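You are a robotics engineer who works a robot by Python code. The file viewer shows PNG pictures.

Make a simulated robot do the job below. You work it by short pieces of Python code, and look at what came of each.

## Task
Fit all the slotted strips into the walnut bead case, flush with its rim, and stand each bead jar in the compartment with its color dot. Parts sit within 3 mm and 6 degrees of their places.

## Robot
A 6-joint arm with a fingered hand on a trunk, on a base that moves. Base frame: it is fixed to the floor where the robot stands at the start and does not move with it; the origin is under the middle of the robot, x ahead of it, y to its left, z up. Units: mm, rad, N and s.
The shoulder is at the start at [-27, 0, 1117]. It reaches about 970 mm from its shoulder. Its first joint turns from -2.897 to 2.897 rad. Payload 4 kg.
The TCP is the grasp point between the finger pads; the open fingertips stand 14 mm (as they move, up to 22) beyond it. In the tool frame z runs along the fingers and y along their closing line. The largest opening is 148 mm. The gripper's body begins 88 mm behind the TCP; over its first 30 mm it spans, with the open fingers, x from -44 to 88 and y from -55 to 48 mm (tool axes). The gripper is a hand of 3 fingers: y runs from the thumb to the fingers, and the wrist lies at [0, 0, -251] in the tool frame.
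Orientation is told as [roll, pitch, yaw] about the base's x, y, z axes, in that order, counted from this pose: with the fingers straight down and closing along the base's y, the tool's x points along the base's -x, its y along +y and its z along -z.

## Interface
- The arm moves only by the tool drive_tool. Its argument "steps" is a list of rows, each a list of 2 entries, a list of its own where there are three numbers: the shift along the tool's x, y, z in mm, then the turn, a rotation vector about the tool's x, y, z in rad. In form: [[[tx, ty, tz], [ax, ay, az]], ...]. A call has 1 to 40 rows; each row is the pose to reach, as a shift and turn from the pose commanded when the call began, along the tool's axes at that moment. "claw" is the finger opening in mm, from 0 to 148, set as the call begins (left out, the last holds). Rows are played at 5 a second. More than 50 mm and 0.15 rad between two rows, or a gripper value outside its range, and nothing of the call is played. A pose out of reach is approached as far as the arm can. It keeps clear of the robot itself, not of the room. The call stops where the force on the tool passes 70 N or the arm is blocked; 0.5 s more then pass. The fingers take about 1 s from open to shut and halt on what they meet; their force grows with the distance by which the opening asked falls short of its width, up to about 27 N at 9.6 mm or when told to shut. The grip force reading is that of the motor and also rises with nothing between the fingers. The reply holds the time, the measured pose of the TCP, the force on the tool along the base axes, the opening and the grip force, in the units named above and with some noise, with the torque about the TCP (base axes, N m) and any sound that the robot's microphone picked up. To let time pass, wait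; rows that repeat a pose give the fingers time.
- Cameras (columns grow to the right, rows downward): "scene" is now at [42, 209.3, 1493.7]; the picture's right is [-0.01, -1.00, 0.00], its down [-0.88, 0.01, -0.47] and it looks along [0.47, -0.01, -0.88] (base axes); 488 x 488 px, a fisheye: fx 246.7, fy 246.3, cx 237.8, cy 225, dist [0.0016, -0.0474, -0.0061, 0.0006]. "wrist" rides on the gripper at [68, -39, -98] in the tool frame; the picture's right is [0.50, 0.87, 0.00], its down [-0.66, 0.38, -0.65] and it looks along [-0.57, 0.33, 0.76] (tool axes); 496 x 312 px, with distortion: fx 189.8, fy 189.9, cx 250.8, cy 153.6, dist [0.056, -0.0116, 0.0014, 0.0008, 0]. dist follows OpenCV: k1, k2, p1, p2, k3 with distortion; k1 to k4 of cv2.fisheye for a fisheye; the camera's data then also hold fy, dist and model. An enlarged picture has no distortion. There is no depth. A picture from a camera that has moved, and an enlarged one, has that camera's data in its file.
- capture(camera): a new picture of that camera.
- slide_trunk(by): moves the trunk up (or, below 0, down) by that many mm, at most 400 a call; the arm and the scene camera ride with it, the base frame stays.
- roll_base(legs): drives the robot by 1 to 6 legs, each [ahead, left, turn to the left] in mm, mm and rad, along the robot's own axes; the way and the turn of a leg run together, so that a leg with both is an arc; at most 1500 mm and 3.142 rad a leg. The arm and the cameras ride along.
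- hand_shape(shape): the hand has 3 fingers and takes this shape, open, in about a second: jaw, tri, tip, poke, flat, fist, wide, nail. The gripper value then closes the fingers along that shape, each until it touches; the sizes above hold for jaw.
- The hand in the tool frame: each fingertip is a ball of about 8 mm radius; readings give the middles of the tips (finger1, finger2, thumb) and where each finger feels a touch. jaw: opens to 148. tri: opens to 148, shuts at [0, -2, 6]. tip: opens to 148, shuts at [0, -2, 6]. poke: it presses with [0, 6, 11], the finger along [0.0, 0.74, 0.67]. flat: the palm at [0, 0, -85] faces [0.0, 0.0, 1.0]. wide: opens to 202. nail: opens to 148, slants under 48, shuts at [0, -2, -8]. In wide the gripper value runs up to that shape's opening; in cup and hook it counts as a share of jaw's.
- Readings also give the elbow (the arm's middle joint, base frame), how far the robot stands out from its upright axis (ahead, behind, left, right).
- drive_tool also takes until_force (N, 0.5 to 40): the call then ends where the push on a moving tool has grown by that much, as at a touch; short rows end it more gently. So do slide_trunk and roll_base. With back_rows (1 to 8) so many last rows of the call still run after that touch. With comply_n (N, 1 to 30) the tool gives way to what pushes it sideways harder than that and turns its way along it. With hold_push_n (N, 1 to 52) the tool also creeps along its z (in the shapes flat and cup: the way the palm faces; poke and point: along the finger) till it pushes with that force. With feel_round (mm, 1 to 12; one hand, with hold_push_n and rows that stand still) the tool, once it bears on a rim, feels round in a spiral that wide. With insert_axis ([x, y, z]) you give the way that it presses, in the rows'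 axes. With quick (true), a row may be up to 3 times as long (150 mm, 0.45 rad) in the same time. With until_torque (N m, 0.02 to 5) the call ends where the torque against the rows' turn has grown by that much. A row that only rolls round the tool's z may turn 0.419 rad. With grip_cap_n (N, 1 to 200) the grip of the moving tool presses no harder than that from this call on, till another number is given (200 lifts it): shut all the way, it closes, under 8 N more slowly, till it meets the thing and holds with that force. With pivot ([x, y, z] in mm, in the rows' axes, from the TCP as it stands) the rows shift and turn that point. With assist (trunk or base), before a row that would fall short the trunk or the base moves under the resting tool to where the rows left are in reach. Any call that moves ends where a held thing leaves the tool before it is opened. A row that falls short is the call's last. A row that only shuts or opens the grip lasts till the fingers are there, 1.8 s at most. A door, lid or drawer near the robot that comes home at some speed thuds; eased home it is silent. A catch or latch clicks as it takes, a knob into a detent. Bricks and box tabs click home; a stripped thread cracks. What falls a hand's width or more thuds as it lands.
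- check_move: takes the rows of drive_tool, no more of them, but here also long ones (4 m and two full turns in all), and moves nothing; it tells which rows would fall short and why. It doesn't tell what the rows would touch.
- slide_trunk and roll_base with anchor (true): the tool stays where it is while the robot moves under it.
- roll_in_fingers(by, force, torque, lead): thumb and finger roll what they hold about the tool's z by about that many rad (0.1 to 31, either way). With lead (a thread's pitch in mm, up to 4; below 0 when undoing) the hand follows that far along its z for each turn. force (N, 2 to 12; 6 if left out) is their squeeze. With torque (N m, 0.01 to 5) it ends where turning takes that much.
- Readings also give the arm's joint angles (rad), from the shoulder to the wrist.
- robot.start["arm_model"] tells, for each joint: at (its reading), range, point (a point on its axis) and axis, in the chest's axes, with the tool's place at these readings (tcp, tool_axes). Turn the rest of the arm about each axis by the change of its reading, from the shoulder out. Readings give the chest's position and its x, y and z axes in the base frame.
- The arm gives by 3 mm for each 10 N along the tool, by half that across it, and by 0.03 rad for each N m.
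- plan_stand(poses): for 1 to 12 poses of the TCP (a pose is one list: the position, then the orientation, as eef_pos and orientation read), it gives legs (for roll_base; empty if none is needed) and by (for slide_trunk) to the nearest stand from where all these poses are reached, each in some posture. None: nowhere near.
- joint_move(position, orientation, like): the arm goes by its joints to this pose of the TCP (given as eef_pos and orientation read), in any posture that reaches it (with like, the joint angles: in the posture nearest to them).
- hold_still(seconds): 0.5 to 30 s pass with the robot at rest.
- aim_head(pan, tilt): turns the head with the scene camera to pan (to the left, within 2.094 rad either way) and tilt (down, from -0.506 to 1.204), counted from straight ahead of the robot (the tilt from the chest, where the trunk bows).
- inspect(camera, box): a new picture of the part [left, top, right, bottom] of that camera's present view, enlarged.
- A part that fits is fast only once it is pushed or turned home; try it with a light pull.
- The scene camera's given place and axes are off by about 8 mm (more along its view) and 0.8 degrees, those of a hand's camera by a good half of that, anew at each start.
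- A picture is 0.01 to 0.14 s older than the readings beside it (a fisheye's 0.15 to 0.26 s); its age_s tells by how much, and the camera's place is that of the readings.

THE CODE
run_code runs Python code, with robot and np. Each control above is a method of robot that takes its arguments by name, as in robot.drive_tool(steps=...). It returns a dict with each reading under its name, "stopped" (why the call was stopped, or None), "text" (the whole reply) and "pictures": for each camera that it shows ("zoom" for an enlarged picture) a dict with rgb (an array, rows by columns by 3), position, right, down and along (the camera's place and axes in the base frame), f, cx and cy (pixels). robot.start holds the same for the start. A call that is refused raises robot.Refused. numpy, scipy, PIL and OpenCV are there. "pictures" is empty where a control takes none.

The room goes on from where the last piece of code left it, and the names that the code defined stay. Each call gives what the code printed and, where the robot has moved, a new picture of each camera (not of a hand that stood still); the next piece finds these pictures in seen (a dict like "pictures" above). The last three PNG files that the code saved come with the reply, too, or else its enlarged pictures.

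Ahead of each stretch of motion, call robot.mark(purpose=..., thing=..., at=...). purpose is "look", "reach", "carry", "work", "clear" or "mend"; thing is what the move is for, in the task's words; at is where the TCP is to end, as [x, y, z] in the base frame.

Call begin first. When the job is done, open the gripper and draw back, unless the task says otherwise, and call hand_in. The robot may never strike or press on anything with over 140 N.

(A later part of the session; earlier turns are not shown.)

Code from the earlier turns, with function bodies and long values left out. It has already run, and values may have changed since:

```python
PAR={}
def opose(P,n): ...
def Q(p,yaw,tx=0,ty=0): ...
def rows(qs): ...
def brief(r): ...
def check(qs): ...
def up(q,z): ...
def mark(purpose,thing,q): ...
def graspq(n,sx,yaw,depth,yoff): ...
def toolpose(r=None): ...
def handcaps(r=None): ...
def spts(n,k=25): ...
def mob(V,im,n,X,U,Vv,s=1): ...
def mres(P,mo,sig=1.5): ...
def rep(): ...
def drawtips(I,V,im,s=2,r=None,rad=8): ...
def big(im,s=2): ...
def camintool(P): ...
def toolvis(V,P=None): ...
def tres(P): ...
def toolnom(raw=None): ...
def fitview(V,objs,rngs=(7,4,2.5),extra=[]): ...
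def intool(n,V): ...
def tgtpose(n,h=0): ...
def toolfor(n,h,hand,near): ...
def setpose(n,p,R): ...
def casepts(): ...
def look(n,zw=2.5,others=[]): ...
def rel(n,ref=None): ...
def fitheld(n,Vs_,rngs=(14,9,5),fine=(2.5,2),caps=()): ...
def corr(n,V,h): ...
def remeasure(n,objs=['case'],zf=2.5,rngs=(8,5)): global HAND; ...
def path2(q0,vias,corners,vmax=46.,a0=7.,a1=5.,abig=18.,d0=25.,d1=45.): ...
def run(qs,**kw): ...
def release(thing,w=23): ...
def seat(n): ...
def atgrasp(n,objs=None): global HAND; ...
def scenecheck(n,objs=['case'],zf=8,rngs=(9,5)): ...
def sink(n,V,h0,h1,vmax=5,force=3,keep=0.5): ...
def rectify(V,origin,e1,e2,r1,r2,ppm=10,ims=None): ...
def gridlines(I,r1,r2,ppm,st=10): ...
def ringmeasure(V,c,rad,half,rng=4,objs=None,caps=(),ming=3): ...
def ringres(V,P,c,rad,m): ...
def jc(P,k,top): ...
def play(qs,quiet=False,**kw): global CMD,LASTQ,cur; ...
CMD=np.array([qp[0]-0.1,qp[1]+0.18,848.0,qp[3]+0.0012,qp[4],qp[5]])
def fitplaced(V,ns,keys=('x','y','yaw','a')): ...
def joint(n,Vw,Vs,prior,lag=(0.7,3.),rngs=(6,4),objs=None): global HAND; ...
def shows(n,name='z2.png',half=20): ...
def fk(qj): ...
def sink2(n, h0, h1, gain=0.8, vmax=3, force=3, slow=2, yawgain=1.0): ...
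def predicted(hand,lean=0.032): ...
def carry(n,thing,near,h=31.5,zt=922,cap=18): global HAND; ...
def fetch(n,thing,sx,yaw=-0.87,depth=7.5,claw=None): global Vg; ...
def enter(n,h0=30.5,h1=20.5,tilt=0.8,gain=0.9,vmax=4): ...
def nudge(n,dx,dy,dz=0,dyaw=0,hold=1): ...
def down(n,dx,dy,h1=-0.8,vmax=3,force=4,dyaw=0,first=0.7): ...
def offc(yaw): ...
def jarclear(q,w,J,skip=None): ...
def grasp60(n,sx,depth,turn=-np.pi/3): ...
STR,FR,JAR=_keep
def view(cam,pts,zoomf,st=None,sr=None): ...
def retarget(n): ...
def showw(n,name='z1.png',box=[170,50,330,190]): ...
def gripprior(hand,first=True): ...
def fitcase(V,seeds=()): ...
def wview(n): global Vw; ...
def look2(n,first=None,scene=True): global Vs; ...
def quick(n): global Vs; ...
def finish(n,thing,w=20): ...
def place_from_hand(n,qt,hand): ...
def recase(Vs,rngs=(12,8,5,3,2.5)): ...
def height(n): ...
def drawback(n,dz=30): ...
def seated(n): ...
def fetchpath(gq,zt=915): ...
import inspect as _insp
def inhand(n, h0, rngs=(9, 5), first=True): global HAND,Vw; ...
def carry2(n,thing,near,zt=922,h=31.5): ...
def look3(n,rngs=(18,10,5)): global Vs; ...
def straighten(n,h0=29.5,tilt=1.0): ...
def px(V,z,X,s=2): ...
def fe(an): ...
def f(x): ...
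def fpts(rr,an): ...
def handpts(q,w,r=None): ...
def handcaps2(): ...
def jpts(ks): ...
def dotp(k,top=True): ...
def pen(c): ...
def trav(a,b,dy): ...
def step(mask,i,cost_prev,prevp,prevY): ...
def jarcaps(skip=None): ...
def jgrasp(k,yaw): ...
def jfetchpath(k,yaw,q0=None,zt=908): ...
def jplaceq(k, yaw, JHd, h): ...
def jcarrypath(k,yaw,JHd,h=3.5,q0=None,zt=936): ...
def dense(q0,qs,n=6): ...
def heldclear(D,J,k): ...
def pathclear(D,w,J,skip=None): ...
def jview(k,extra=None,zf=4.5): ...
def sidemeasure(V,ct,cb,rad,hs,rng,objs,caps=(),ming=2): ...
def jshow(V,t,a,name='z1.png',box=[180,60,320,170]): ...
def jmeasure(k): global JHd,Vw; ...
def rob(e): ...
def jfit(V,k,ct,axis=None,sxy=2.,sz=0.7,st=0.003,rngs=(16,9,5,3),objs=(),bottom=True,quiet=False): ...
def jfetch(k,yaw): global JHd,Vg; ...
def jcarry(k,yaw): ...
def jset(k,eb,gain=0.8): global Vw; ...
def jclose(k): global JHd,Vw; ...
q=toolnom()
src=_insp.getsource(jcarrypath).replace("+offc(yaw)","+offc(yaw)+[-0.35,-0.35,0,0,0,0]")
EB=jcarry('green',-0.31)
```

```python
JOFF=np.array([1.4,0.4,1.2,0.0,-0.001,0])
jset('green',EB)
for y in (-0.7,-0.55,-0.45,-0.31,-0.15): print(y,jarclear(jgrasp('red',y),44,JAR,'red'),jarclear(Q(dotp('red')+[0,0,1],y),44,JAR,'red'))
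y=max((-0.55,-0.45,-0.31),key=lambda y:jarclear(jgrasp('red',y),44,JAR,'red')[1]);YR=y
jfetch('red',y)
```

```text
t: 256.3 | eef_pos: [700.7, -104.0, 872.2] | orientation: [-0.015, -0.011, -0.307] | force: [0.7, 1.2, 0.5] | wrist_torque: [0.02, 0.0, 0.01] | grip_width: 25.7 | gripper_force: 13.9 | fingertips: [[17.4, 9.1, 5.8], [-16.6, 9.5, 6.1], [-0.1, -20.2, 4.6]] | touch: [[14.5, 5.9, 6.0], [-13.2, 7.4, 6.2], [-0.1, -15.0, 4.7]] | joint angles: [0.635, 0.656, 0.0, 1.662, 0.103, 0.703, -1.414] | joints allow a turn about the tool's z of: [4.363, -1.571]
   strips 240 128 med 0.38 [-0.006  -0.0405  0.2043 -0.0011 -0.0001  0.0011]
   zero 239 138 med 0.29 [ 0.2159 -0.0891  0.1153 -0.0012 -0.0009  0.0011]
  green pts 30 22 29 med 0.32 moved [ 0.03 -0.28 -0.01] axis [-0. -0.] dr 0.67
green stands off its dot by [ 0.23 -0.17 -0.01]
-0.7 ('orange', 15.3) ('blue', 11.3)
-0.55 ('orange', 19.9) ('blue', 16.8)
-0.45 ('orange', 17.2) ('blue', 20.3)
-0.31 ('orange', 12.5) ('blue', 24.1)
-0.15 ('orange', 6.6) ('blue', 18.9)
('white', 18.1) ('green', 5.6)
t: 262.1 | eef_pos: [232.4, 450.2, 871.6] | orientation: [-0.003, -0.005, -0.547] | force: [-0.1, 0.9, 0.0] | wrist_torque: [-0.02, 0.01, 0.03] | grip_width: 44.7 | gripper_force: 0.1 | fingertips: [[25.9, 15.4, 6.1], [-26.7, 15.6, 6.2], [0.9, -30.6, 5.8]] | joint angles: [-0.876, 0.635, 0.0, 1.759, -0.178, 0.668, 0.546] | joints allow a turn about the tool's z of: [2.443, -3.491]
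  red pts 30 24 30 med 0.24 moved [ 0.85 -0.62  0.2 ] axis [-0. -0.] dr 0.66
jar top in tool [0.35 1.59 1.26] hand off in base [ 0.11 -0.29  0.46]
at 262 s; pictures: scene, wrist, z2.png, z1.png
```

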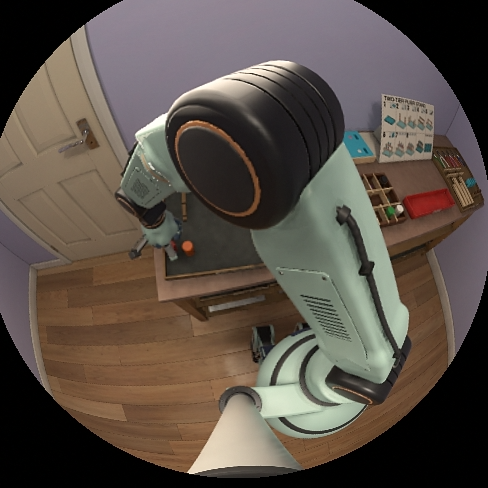

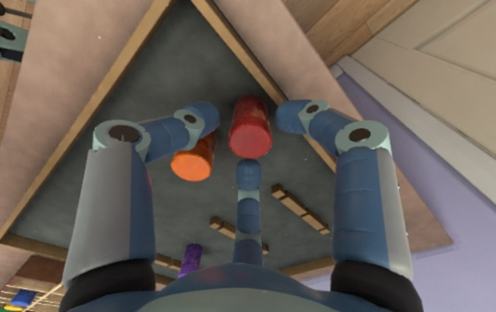

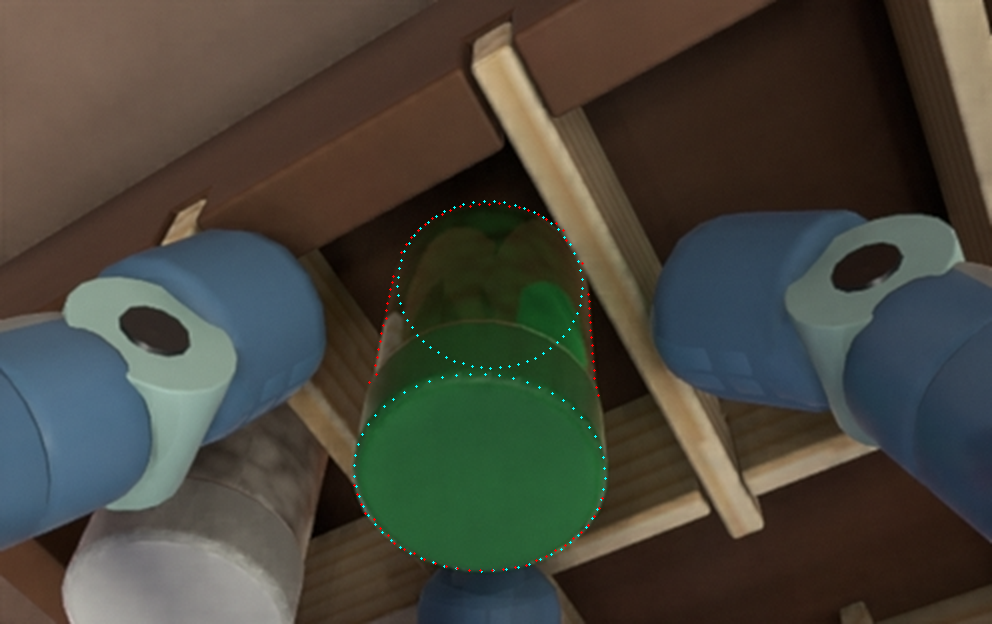

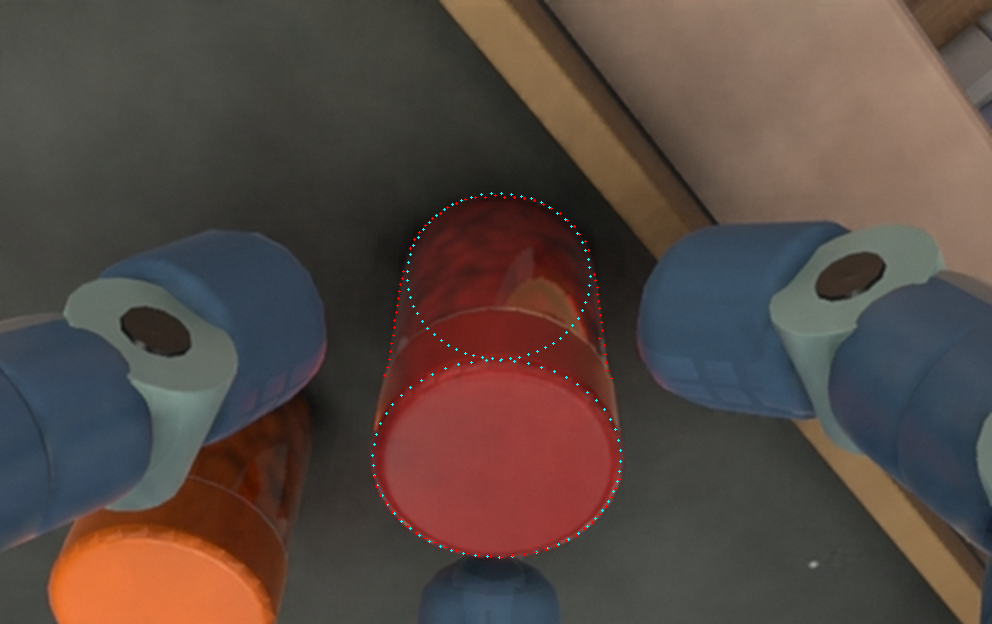

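```python
VL=42
def jcarrypath(k,yaw,JHd,h=3.5,q0=None,zt=936):
    q0=CMD if q0 is None else q0;q=jplaceq(k,yaw,JHd,h)+offc(yaw)+[-0.35,-0.35,0,0,0,0]
    return path2(q0,[up(q0,zt),up(q,zt),q],[(zt-q0[2]-VL,60),(60,zt-(q[2]-h)-37)],a0=6,a1=4.5,d1=35)
jclose('red');EB=jcarry('red',-0.35);VL=26;print(jarclear(toolnom(),46,JAR,'red'))
```

```text
26.6 14.0 [-0.2, 0.0, -0.1] [[14.2, 8.6, 4.7], [-11.9, 7.2, 6.1], [-0.1, -15.4, 5.4]]
  red pts 21 24 9 med 0.30 moved [-0.57 -0.89 -0.04] axis [0.002 0.004] dr 0.65
held: top in tool [0.13 0.34 1.  ] axis [-0.003  0.005 -1.   ] bottom [ 0.27  0.14 46.48]
('orange', 14.2) ('orange', 19.0)
t: 267.8 | eef_pos: [568.5, 48.0, 877.0] | orientation: [0.0, -0.001, -0.35] | force: [0.8, 0.0, -0.3] | wrist_torque: [-0.01, 0.0, 0.0] | grip_width: 26.5 | gripper_force: 14.0 | fingertips: [[17.7, 9.2, 4.9], [-17.0, 8.9, 5.9], [0.4, -20.1, 5.3]] | touch: [[13.4, 7.3, 4.1], [-12.1, 7.1, 5.9], [0.4, -13.9, 5.0]] | joint angles: [0.305, 0.422, 0.0, 2.1, 0.089, 0.485, -1.044] | joints allow a turn about the tool's z of: [4.014, -1.92]
   strips 318 194 med 0.27 [ 0.0822  0.5236 -0.4606 -0.0008  0.0012  0.0003]
   zero 318 194 med 0.27 [ 0.0814  0.5203 -0.4566 -0.0009  0.0012  0.0003]
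  red pts 22 24 6 med 0.30 moved [0.09 0.27 0.21] axis [0.011 0.009] dr 0.69
in-hand change [ 0.01  0.28 -0.21] [-0.004  0.009  0.   ]
red bottom vs dot [-0.41  0.13  3.81] top [-0.39  0.8 ] vis-cmd [-0.42 -0.71  0.69]
('blue', 23.4)
at 268 s; pictures: scene, wrist, z1.png
```

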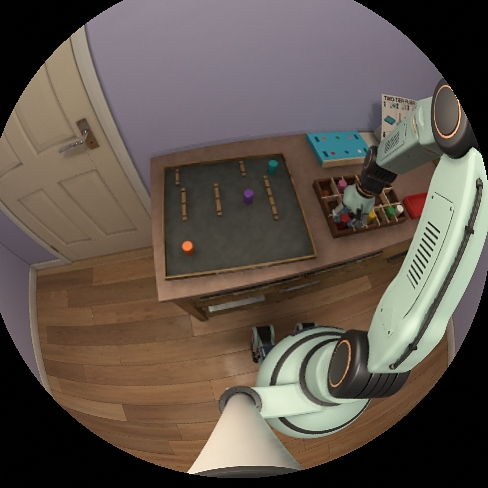

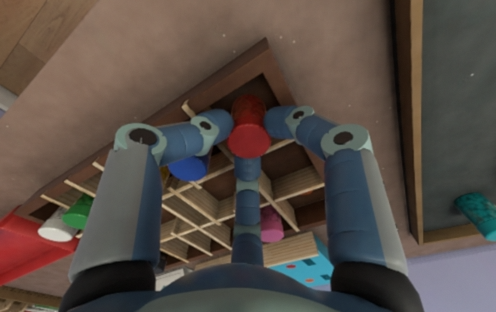

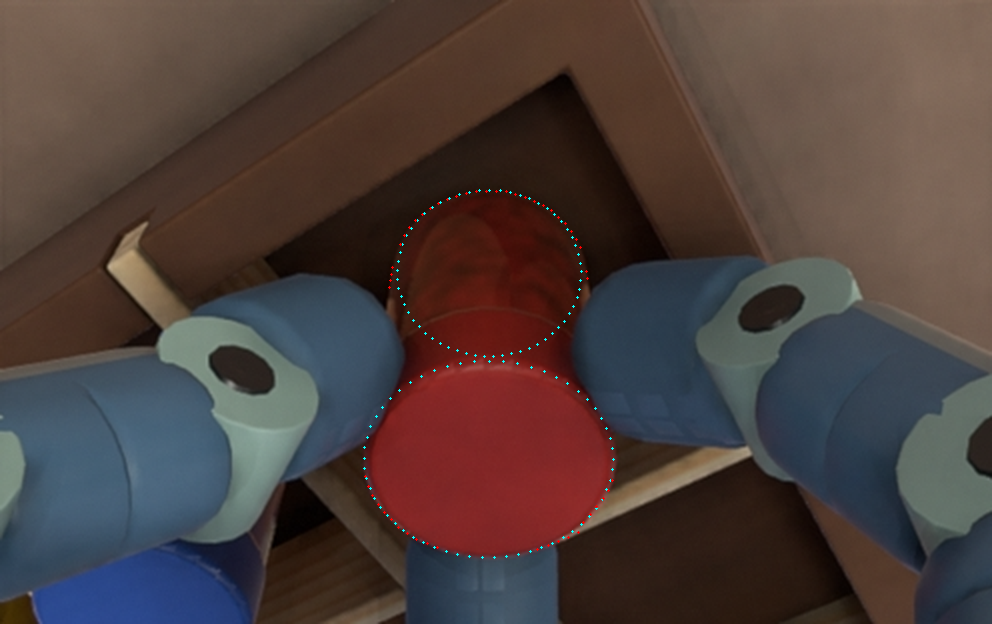

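```python
FC=np.array([-0.1,1.1,0]);JOFF=np.array([1.2,0.4,1.0,0.0,-0.001,0])
jset('red',EB);jfetch('orange',-0.35)
```

```text
t: 269.3 | eef_pos: [568.3, 46.6, 873.0] | orientation: [0.0, -0.003, -0.35] | force: [0.7, 0.5, 0.7] | wrist_torque: [0.0, -0.02, 0.03] | grip_width: 26.6 | gripper_force: 14.1 | fingertips: [[17.7, 9.2, 4.9], [-17.0, 8.9, 5.9], [0.4, -20.1, 5.3]] | touch: [[14.9, 8.6, 4.5], [-12.5, 6.8, 6.4], [0.4, -13.7, 4.7]] | joint angles: [0.304, 0.431, 0.0, 2.101, 0.091, 0.476, -1.044] | joints allow a turn about the tool's z of: [4.014, -1.92] | stopped in row 3: the force on the tool changed by as much as was asked; the commanded pose now lies on the row's line, as far along as the tool got
   strips 326 185 med 0.35 [-0.8518  0.0613  0.3543 -0.0006  0.0009 -0.0016]
   zero 326 185 med 0.35 [-0.8495  0.064   0.3525 -0.0006  0.0009 -0.0016]
  red pts 30 23 27 med 0.37 moved [0.08 0.62 0.02] axis [-0.  0.] dr 0.70
red stands off its dot by [-0.42  0.47  0.02]
('blue', 24.3) ('orange', 5.9)
t: 274.1 | eef_pos: [255.0, 406.3, 870.5] | orientation: [0.0, -0.003, -0.35] | force: [0.3, 0.7, 0.4] | wrist_torque: [0.01, 0.03, -0.04] | grip_width: 44.0 | gripper_force: 0.1 | fingertips: [[25.7, 15.7, 6.3], [-26.0, 15.3, 5.3], [-0.5, -30.8, 6.1]] | joint angles: [-0.812, 0.559, 0.0, 1.916, -0.188, 0.579, 0.302] | joints allow a turn about the tool's z of: [2.618, -3.316]
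  orange pts 30 23 28 med 0.30 moved [-0.16 -1.85 -0.1 ] axis [-0.  0.] dr 0.66
jar top in tool [ 0.65  0.93 -0.16] hand off in base [ 0.76 -0.1  -0.96]
at 274 s; pictures: scene, wrist, z2.png, z1.png
```

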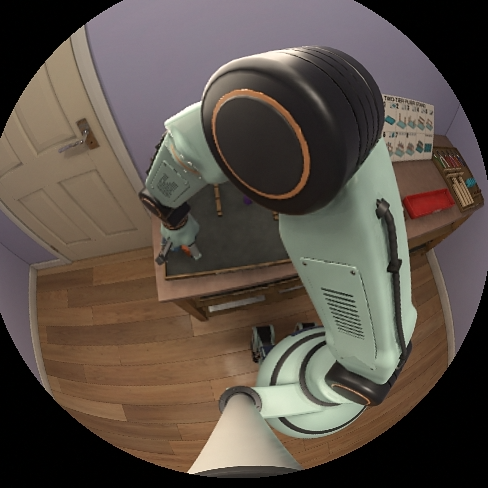

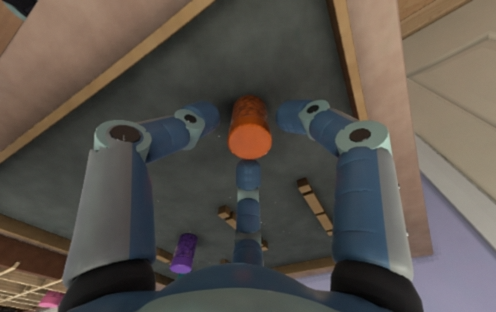

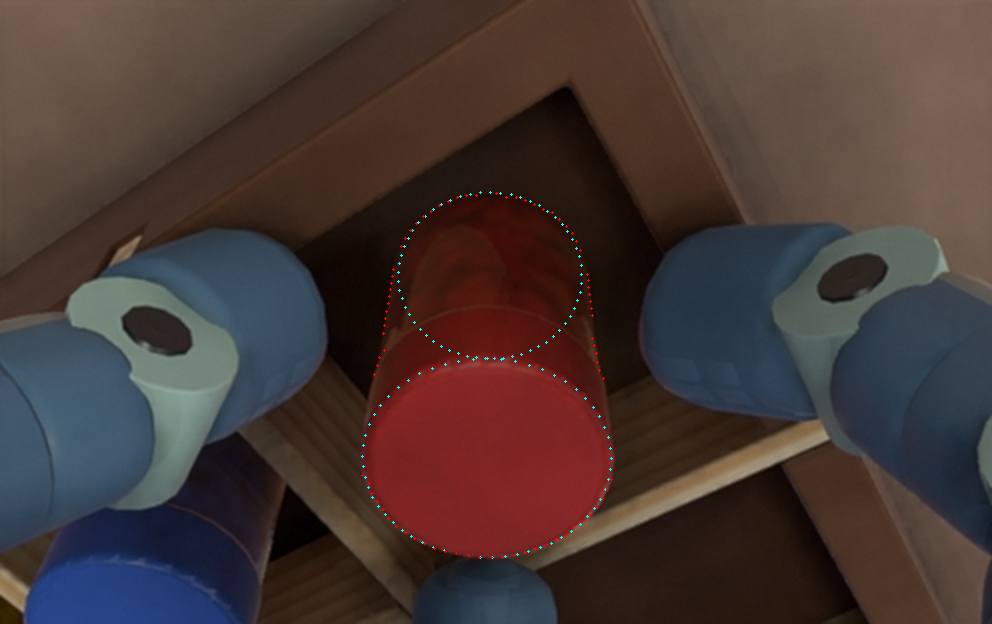

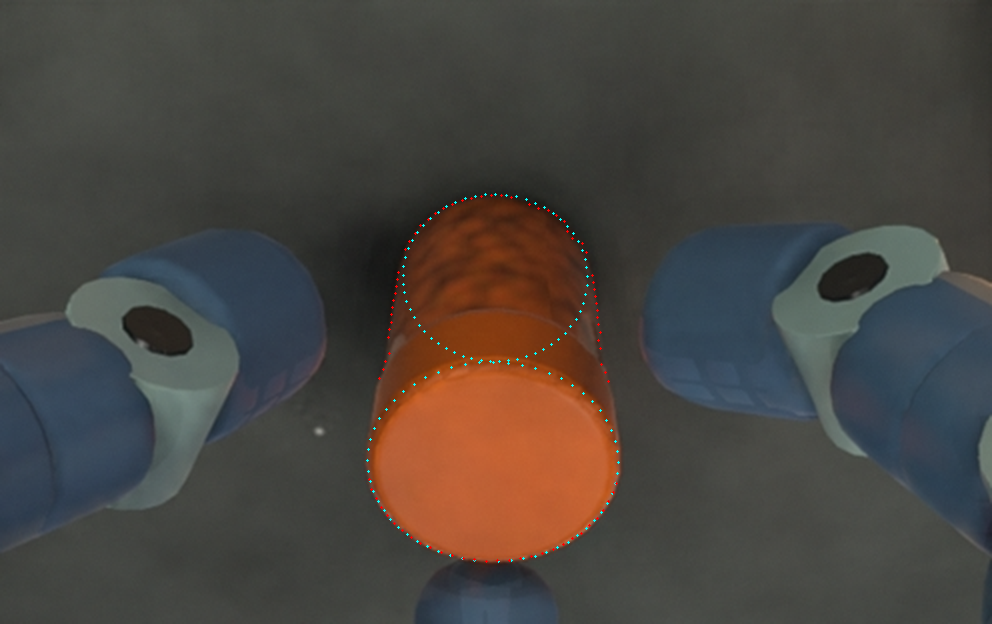

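```python
jclose('orange');EB=jcarry('orange',-0.31);print(jarclear(toolnom(),46,JAR,'orange'))
```

```text
25.4 9.8 [0.4, 0.3, 0.3] [[14.0, 6.2, 4.6], [-12.6, 8.3, 6.7], [1.4, -15.3, 6.0]]
  orange pts 22 24 7 med 0.25 moved [-0.72 -0.6  -0.17] axis [-0.    -0.002] dr 0.68
held: top in tool [0.37 0.29 0.38] axis [-0.001 -0.003 -1.   ] bottom [ 0.4   0.44 45.86]
('pink', 22.0) ('pink', 19.8)
t: 279.9 | eef_pos: [667.6, 132.3, 874.8] | orientation: [-0.004, -0.002, -0.311] | force: [0.5, 0.2, -0.3] | wrist_torque: [-0.04, 0.01, -0.03] | grip_width: 25.6 | gripper_force: 9.2 | fingertips: [[17.8, 10.1, 5.6], [-17.0, 8.7, 6.2], [-0.2, -20.1, 6.1]] | touch: [[14.0, 7.1, 5.3], [-12.0, 6.9, 6.6], [1.3, -15.5, 5.1]] | joint angles: [0.195, 0.632, 0.0, 1.649, 0.035, 0.723, -0.922] | joints allow a turn about the tool's z of: [3.84, -2.094]
   strips 92 53 med 0.31 [-0.6723 -0.241  -1.9715  0.0002 -0.0004  0.0008]
   zero 92 54 med 0.29 [-0.671  -0.2526 -1.9673  0.0001 -0.0004  0.0008]
  orange pts 27 24 8 med 0.31 moved [-0.01  0.18  0.14] axis [ 0.    -0.003] dr 0.68
in-hand change [ 0.06  0.17 -0.14] [-0.001 -0.002  0.   ]
orange bottom vs dot [-0.21 -0.28  3.15] top [-0.1  -0.36] vis-cmd [-0.77 -1.35  0.11]
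('pink', 19.6)
at 280 s; pictures: scene, wrist, z1.png
```

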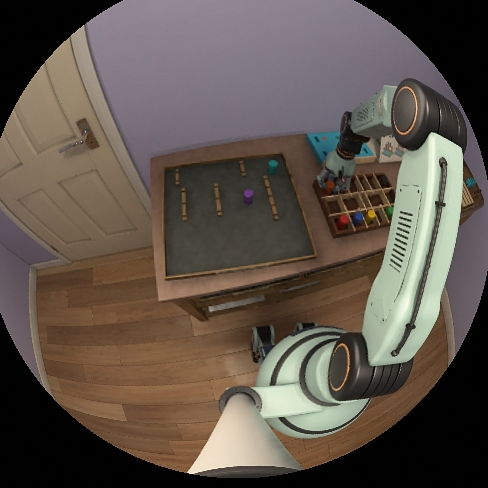

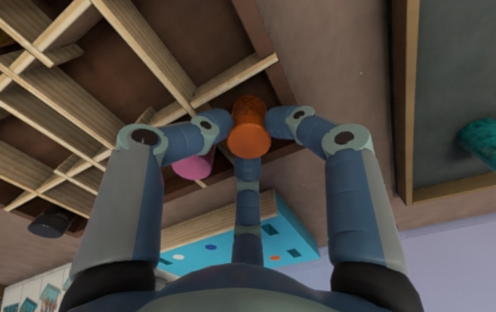

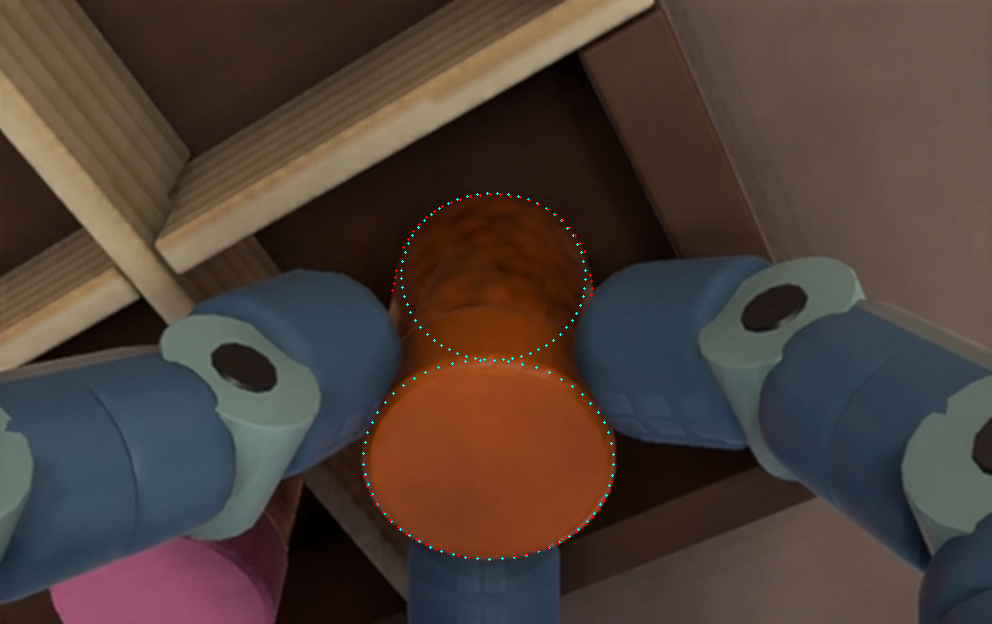

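```python
FC=np.array([0.,0.8,0]);JOFF=np.array([0.7,0.5,1.1,0.0,-0.001,0])
jset('orange',EB);jfetch('purple',-0.31)
```

```text
t: 281.2 | eef_pos: [667.9, 131.8, 872.2] | orientation: [-0.002, -0.004, -0.311] | force: [0.1, -0.4, -0.2] | wrist_torque: [0.01, -0.02, 0.01] | grip_width: 25.5 | gripper_force: 11.2 | fingertips: [[17.8, 11.2, 5.2], [-17.0, 8.7, 6.2], [-0.2, -19.3, 5.1]] | touch: [[14.4, 7.6, 5.9], [-11.3, 6.4, 6.4], [0.9, -15.2, 4.6]] | joint angles: [0.195, 0.637, 0.0, 1.649, 0.035, 0.717, -0.922] | joints allow a turn about the tool's z of: [3.84, -2.094] | stopped in row 3: the force on the tool changed by as much as was asked; the commanded pose now lies on the row's line, as far along as the tool got
   strips 105 59 med 0.29 [-0.3183  0.0658 -0.2424 -0.0006 -0.0024 -0.0003]
   zero 102 59 med 0.28 [-0.3214  0.0287 -0.2002 -0.0009 -0.0023 -0.0004]
  orange pts 30 23 29 med 0.28 moved [ 0.19  0.22 -0.02] axis [-0.  0.] dr 0.66
orange stands off its dot by [-0.04  0.29 -0.02]
('pink', 20.1) ('orange', 6.3)
t: 285.1 | eef_pos: [495.8, 347.4, 871.4] | orientation: [-0.004, -0.004, -0.311] | force: [0.1, 0.5, -0.3] | wrist_torque: [0.03, -0.01, 0.0] | grip_width: 43.5 | gripper_force: 0.0 | fingertips: [[26.0, 14.4, 6.2], [-25.8, 15.7, 5.5], [0.2, -29.9, 5.4]] | joint angles: [-0.326, 0.616, 0.0, 1.709, -0.077, 0.686, -0.318] | joints allow a turn about the tool's z of: [3.316, -2.618]
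  purple pts 30 24 28 med 0.29 moved [-0.02 -0.63  0.66] axis [0. 0.] dr 0.68
jar top in tool [-0.23  0.02  1.19] hand off in base [0.02 0.81 0.39]
at 285 s; pictures: scene, wrist, z2.png, z1.png
```

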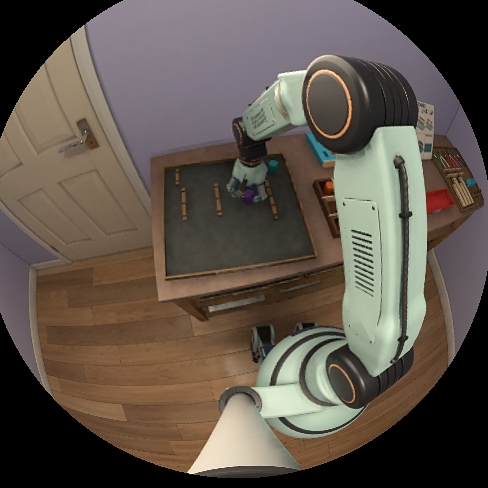

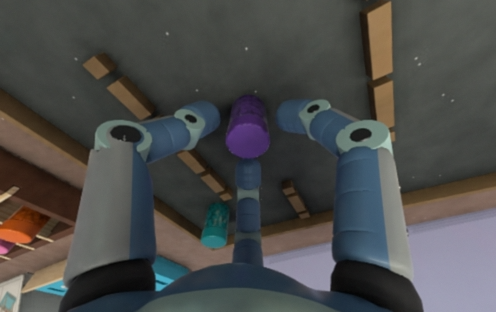

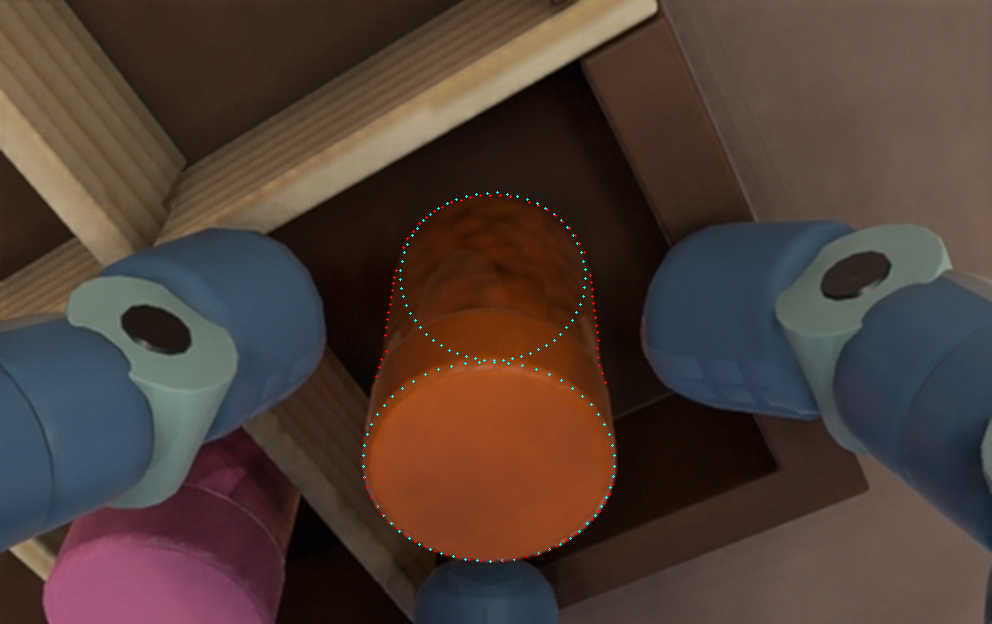

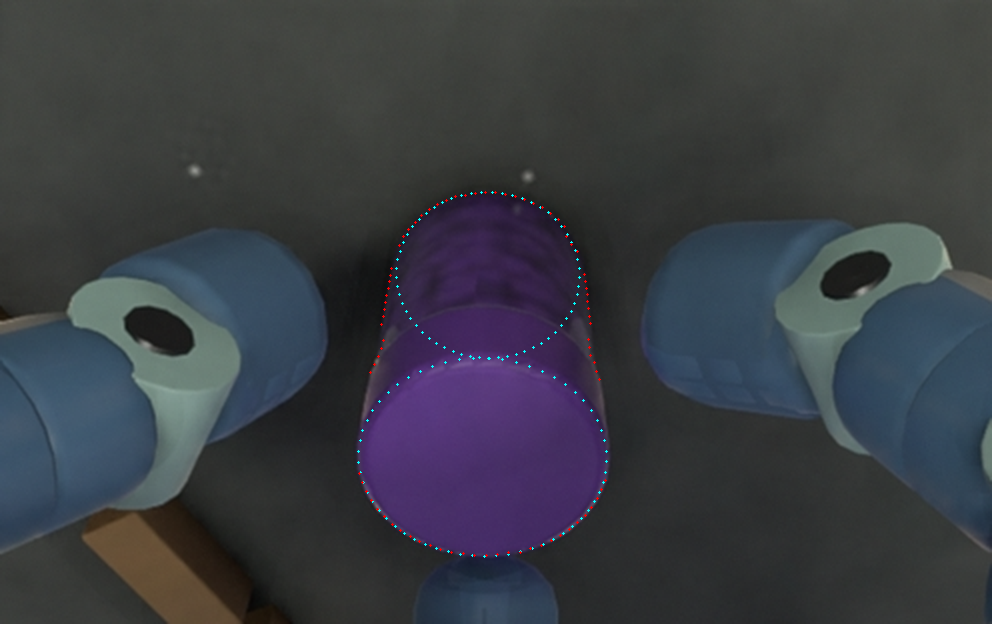

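```python
jclose('purple');EB=jcarry('purple',-0.31);print(jarclear(toolnom(),46,JAR,'purple'))
for y in (-0.6,-0.5,-0.4,-0.31,-0.2,0,0.3): print(y,jarclear(Q(dotp('teal')+[0,0,1],y),45,{**JAR,'purple':dotp('purple')},'teal'))
```

```text
25.1 9.5 [0.6, -0.8, -0.6] [[13.7, 7.1, 4.9], [-11.8, 7.7, 6.2], [-0.1, -15.2, 6.3]]
  purple pts 22 23 8 med 0.23 moved [-0.25  0.26  0.14] axis [ 0.007 -0.   ] dr 0.68
held: top in tool [0.32 0.97 0.75] axis [-0.009  0.    -1.   ] bottom [ 0.71  0.95 46.23]
('pink', 17.7) ('black', 18.0)
t: 290.5 | eef_pos: [797.7, -16.0, 874.1] | orientation: [-0.002, -0.002, -0.311] | force: [-0.2, 0.5, 0.1] | wrist_torque: [0.01, 0.03, -0.02] | grip_width: 25.6 | gripper_force: 9.6 | fingertips: [[18.9, 11.2, 5.5], [-16.7, 8.8, 6.1], [-0.4, -20.0, 5.9]] | touch: [[14.3, 8.4, 4.8], [-11.8, 8.2, 5.9], [-0.2, -14.1, 6.8]] | joint angles: [0.492, 0.871, 0.0, 1.175, 0.077, 0.972, -1.232] | joints allow a turn about the tool's z of: [4.189, -1.745]
   strips 143 101 med 0.19 [ 0.0903  0.9962  0.5637  0.0009 -0.0023 -0.0002]
   zero 143 102 med 0.18 [ 0.0827  0.9925  0.5657  0.0009 -0.0023 -0.0001]
  purple pts 20 24 6 med 0.27 moved [-0.01  0.21  0.11] axis [0.01  0.001] dr 0.66
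in-hand change [ 0.08  0.2  -0.11] [-0.002 -0.     0.   ]
purple bottom vs dot [-0.42  0.31  2.53] top [-0.18  0.67] vis-cmd [-0.44 -0.69 -0.48]
('black', 19.3)
-0.6 ('white', 3.2)
-0.5 ('white', 5.6)
-0.4 ('white', 8.7)
-0.31 ('white', 11.8)
-0.2 ('black', 11.2)
0 ('black', 6.3)
0.3 ('black', 5.0)
at 291 s; pictures: scene, wrist, z1.png
```

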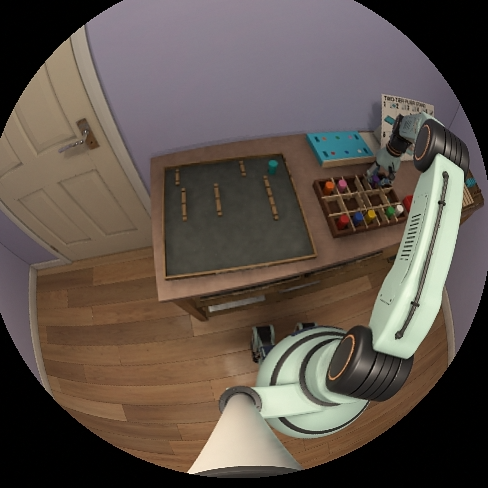

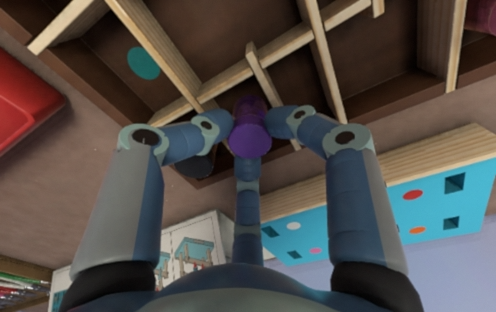

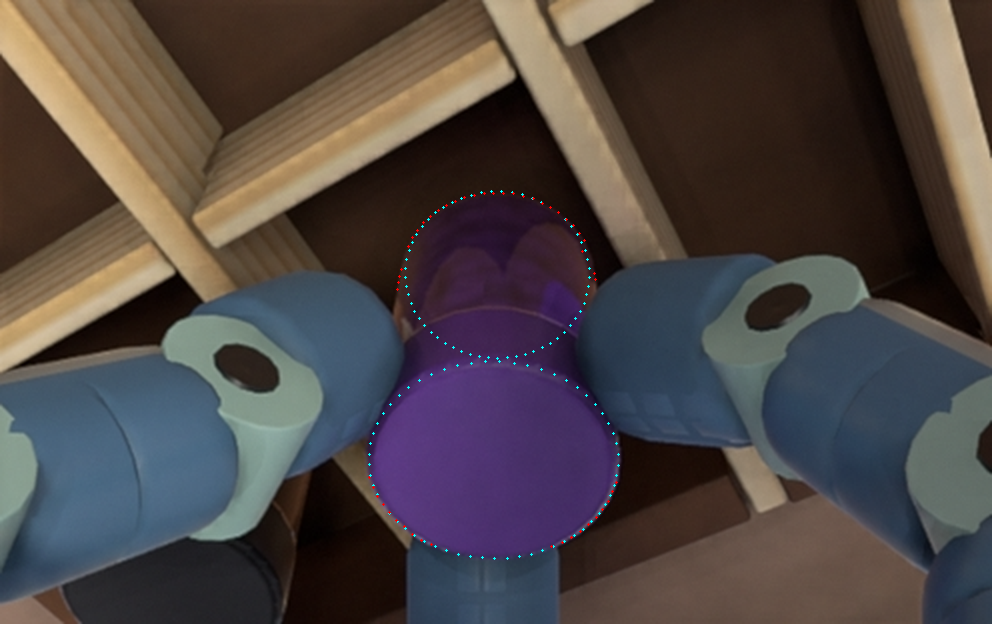

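```python
JOFF=np.array([0.5,0.0,1.0,0.0,-0.001,0])
jset('purple',EB);jfetch('teal',-0.28)
```

```text
t: 291.3 | eef_pos: [797.0, -16.9, 872.8] | orientation: [-0.002, -0.004, -0.311] | force: [-1.0, 0.2, 1.2] | wrist_torque: [0.04, 0.0, 0.01] | grip_width: 25.6 | gripper_force: 9.9 | fingertips: [[18.9, 11.2, 5.5], [-16.7, 8.8, 6.1], [-0.4, -20.0, 5.9]] | touch: [[13.6, 7.7, 5.0], [-12.5, 8.5, 5.9], [0.0, -14.4, 5.8]] | joint angles: [0.492, 0.876, 0.0, 1.175, 0.077, 0.967, -1.232] | joints allow a turn about the tool's z of: [4.189, -1.745]
   strips 147 97 med 0.23 [ 0.4672 -0.0494 -0.3103  0.0018 -0.0027  0.0015]
   zero 147 98 med 0.22 [ 0.4591 -0.04   -0.3117  0.0018 -0.0027  0.0016]
  purple pts 30 24 29 med 0.28 moved [0.14 0.51 0.07] axis [0.    0.001] dr 0.70
purple stands off its dot by [-0.29  0.44  0.07]
('black', 18.3) ('purple', 6.0)
t: 295.8 | eef_pos: [648.3, 336.7, 870.7] | orientation: [-0.001, -0.003, -0.279] | force: [-0.4, -0.2, -0.5] | wrist_torque: [0.0, -0.01, 0.02] | grip_width: 44.1 | gripper_force: 0.0 | fingertips: [[25.8, 15.0, 5.0], [-26.0, 15.1, 5.6], [-0.3, -29.6, 5.7]] | joint angles: [-0.124, 0.834, 0.0, 1.234, -0.024, 0.932, -0.597] | joints allow a turn about the tool's z of: [3.491, -2.269]
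  teal pts 30 24 29 med 0.22 moved [-1.33 -0.92  0.03] axis [-0.  0.] dr 0.65
jar top in tool [0.3  0.87 0.7 ] hand off in base [ 0.27 -0.15 -0.1 ]
at 296 s; pictures: scene, wrist, z2.png, z1.png
```

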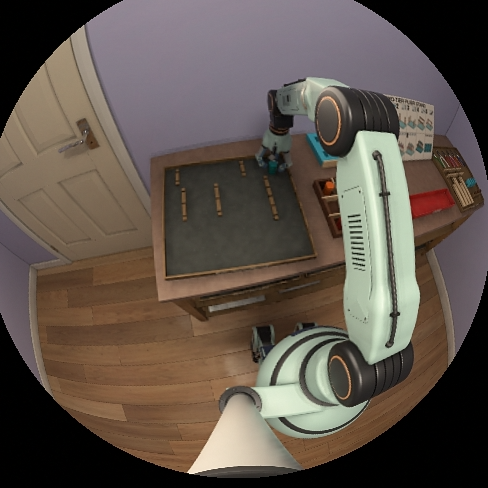

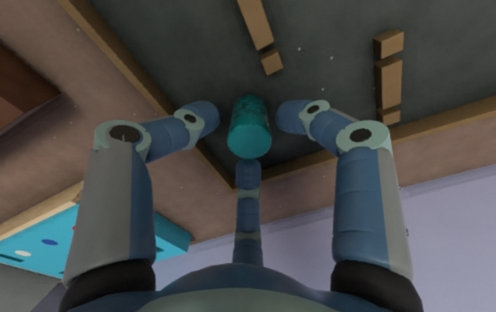

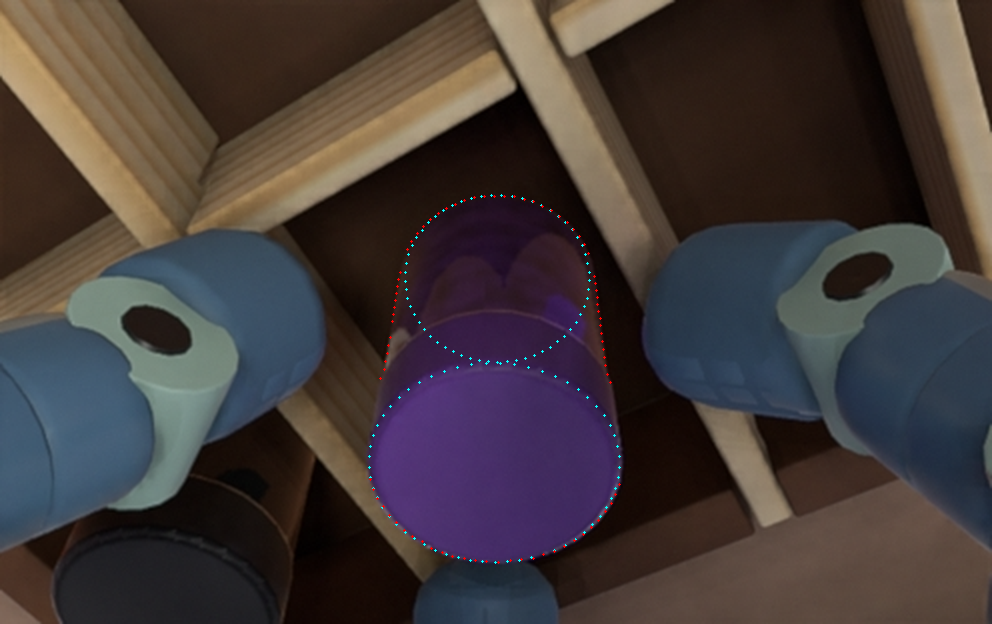

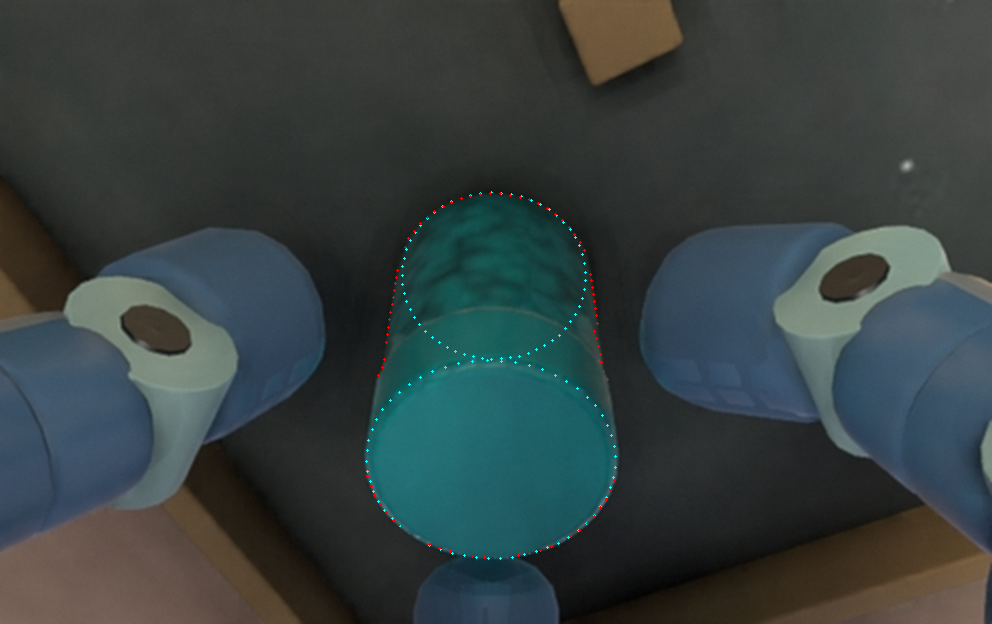

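```python
jclose('teal');EB=jcarry('teal',-0.27);print(jarclear(toolnom(),46,JAR,'teal'))
```

```text
24.1 14.0 [0.0, 1.1, -0.6] [[13.9, 6.7, 5.7], [-12.1, 7.4, 6.0], [-0.3, -15.1, 5.9]]
  teal pts 21 24 8 med 0.27 moved [-0.64 -0.43 -0.14] axis [-0.002 -0.002] dr 0.68
held: top in tool [0.5  0.21 0.54] axis [-0.001 -0.003 -1.   ] bottom [ 0.53  0.34 46.03]
('pink', 17.7) ('black', 16.5)
t: 301.3 | eef_pos: [781.3, -98.0, 873.4] | orientation: [-0.002, -0.002, -0.27] | force: [-0.1, -0.5, 0.6] | wrist_torque: [0.03, 0.0, 0.03] | grip_width: 24.7 | gripper_force: 14.3 | fingertips: [[17.4, 9.9, 6.4], [-15.8, 8.3, 5.8], [0.5, -20.0, 5.9]] | touch: [[14.7, 6.6, 6.7], [-12.3, 6.6, 5.7], [1.2, -16.1, 6.0]] | joint angles: [0.623, 0.833, 0.0, 1.278, 0.103, 0.918, -1.422] | joints allow a turn about the tool's z of: [4.363, -1.571]
   strips 119 61 med 0.36 [-0.6609  0.4463 -1.4077  0.0008 -0.0007  0.001 ]
   zero 119 61 med 0.37 [-0.6537  0.465  -1.371   0.0008 -0.0008  0.0011]
  teal pts 23 24 6 med 0.28 moved [ 0.13 -0.18  0.11] axis [-0.006 -0.005] dr 0.67
in-hand change [-0.17 -0.14 -0.11] [ 0.003 -0.005  0.   ]
teal bottom vs dot [-0.01  0.6   2.89] top [0.01 0.25] vis-cmd [-0.37 -0.74 -0.12]
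('black', 12.7)
at 301 s; pictures: scene, wrist, z1.png
```

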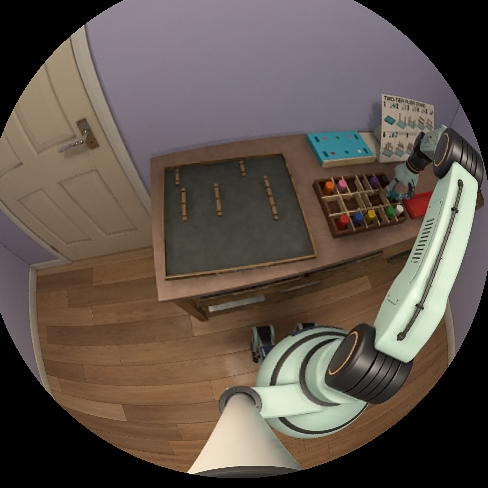

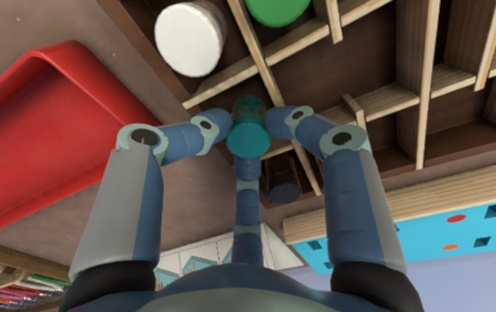

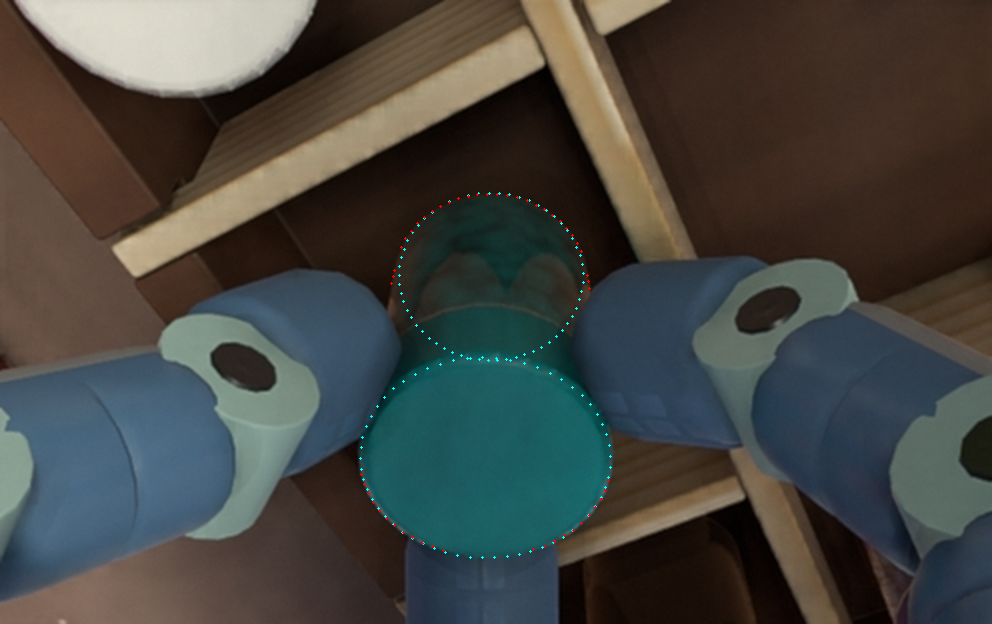

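```python
jset('teal',EB)
p,R=opose(PAR,'case');q=CMD.copy();q[:3]=p+R@[150,-130,160];q[4:]=0
mark('clear','teal bead jar',q)
qs=path2(CMD,[up(CMD,945),q],[(45,70)],a0=7,a1=7);print(pathclear(dense(CMD,qs),44,JAR,'teal'),pathclear(dense(CMD,qs),44,JAR))
run(qs)
```

```text
t: 302.1 | eef_pos: [781.3, -97.4, 872.4] | orientation: [-0.002, -0.004, -0.27] | force: [0.2, 0.1, 1.9] | wrist_torque: [-0.02, 0.0, 0.0] | grip_width: 25.0 | gripper_force: 13.8 | fingertips: [[17.4, 9.9, 6.4], [-15.8, 8.3, 5.8], [0.5, -20.0, 5.9]] | touch: [[14.2, 7.2, 5.7], [-12.5, 6.0, 6.1], [1.5, -15.3, 6.2]] | joint angles: [0.623, 0.836, 0.0, 1.278, 0.103, 0.913, -1.422] | joints allow a turn about the tool's z of: [4.363, -1.571]
   strips 106 62 med 0.25 [-0.7154  0.0047 -0.7462 -0.0012  0.0017  0.0001]
   zero 107 62 med 0.25 [-0.6672  0.0302 -0.755  -0.0011  0.0015  0.    ]
  teal pts 30 24 30 med 0.35 moved [ 0.02 -0.31  0.16] axis [ 0.001 -0.   ] dr 0.73
teal stands off its dot by [ 0.25 -0.18  0.16]
('black', 12.3) ('teal', 5.6)
t: 305.8 | eef_pos: [699.5, -201.7, 1012.8] | orientation: [0.0, -0.004, -0.27] | force: [0.2, -0.2, -0.5] | wrist_torque: [0.0, 0.0, 0.0] | grip_width: 43.4 | gripper_force: 0.0 | fingertips: [[25.7, 14.8, 6.5], [-26.4, 14.9, 5.9], [0.2, -29.7, 5.9]] | joint angles: [0.843, 0.503, 0.0, 1.504, 0.122, 1.042, -1.642] | joints allow a turn about the tool's z of: [4.538, -1.222]
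at 306 s; pictures: scene, wrist, z2.png
```

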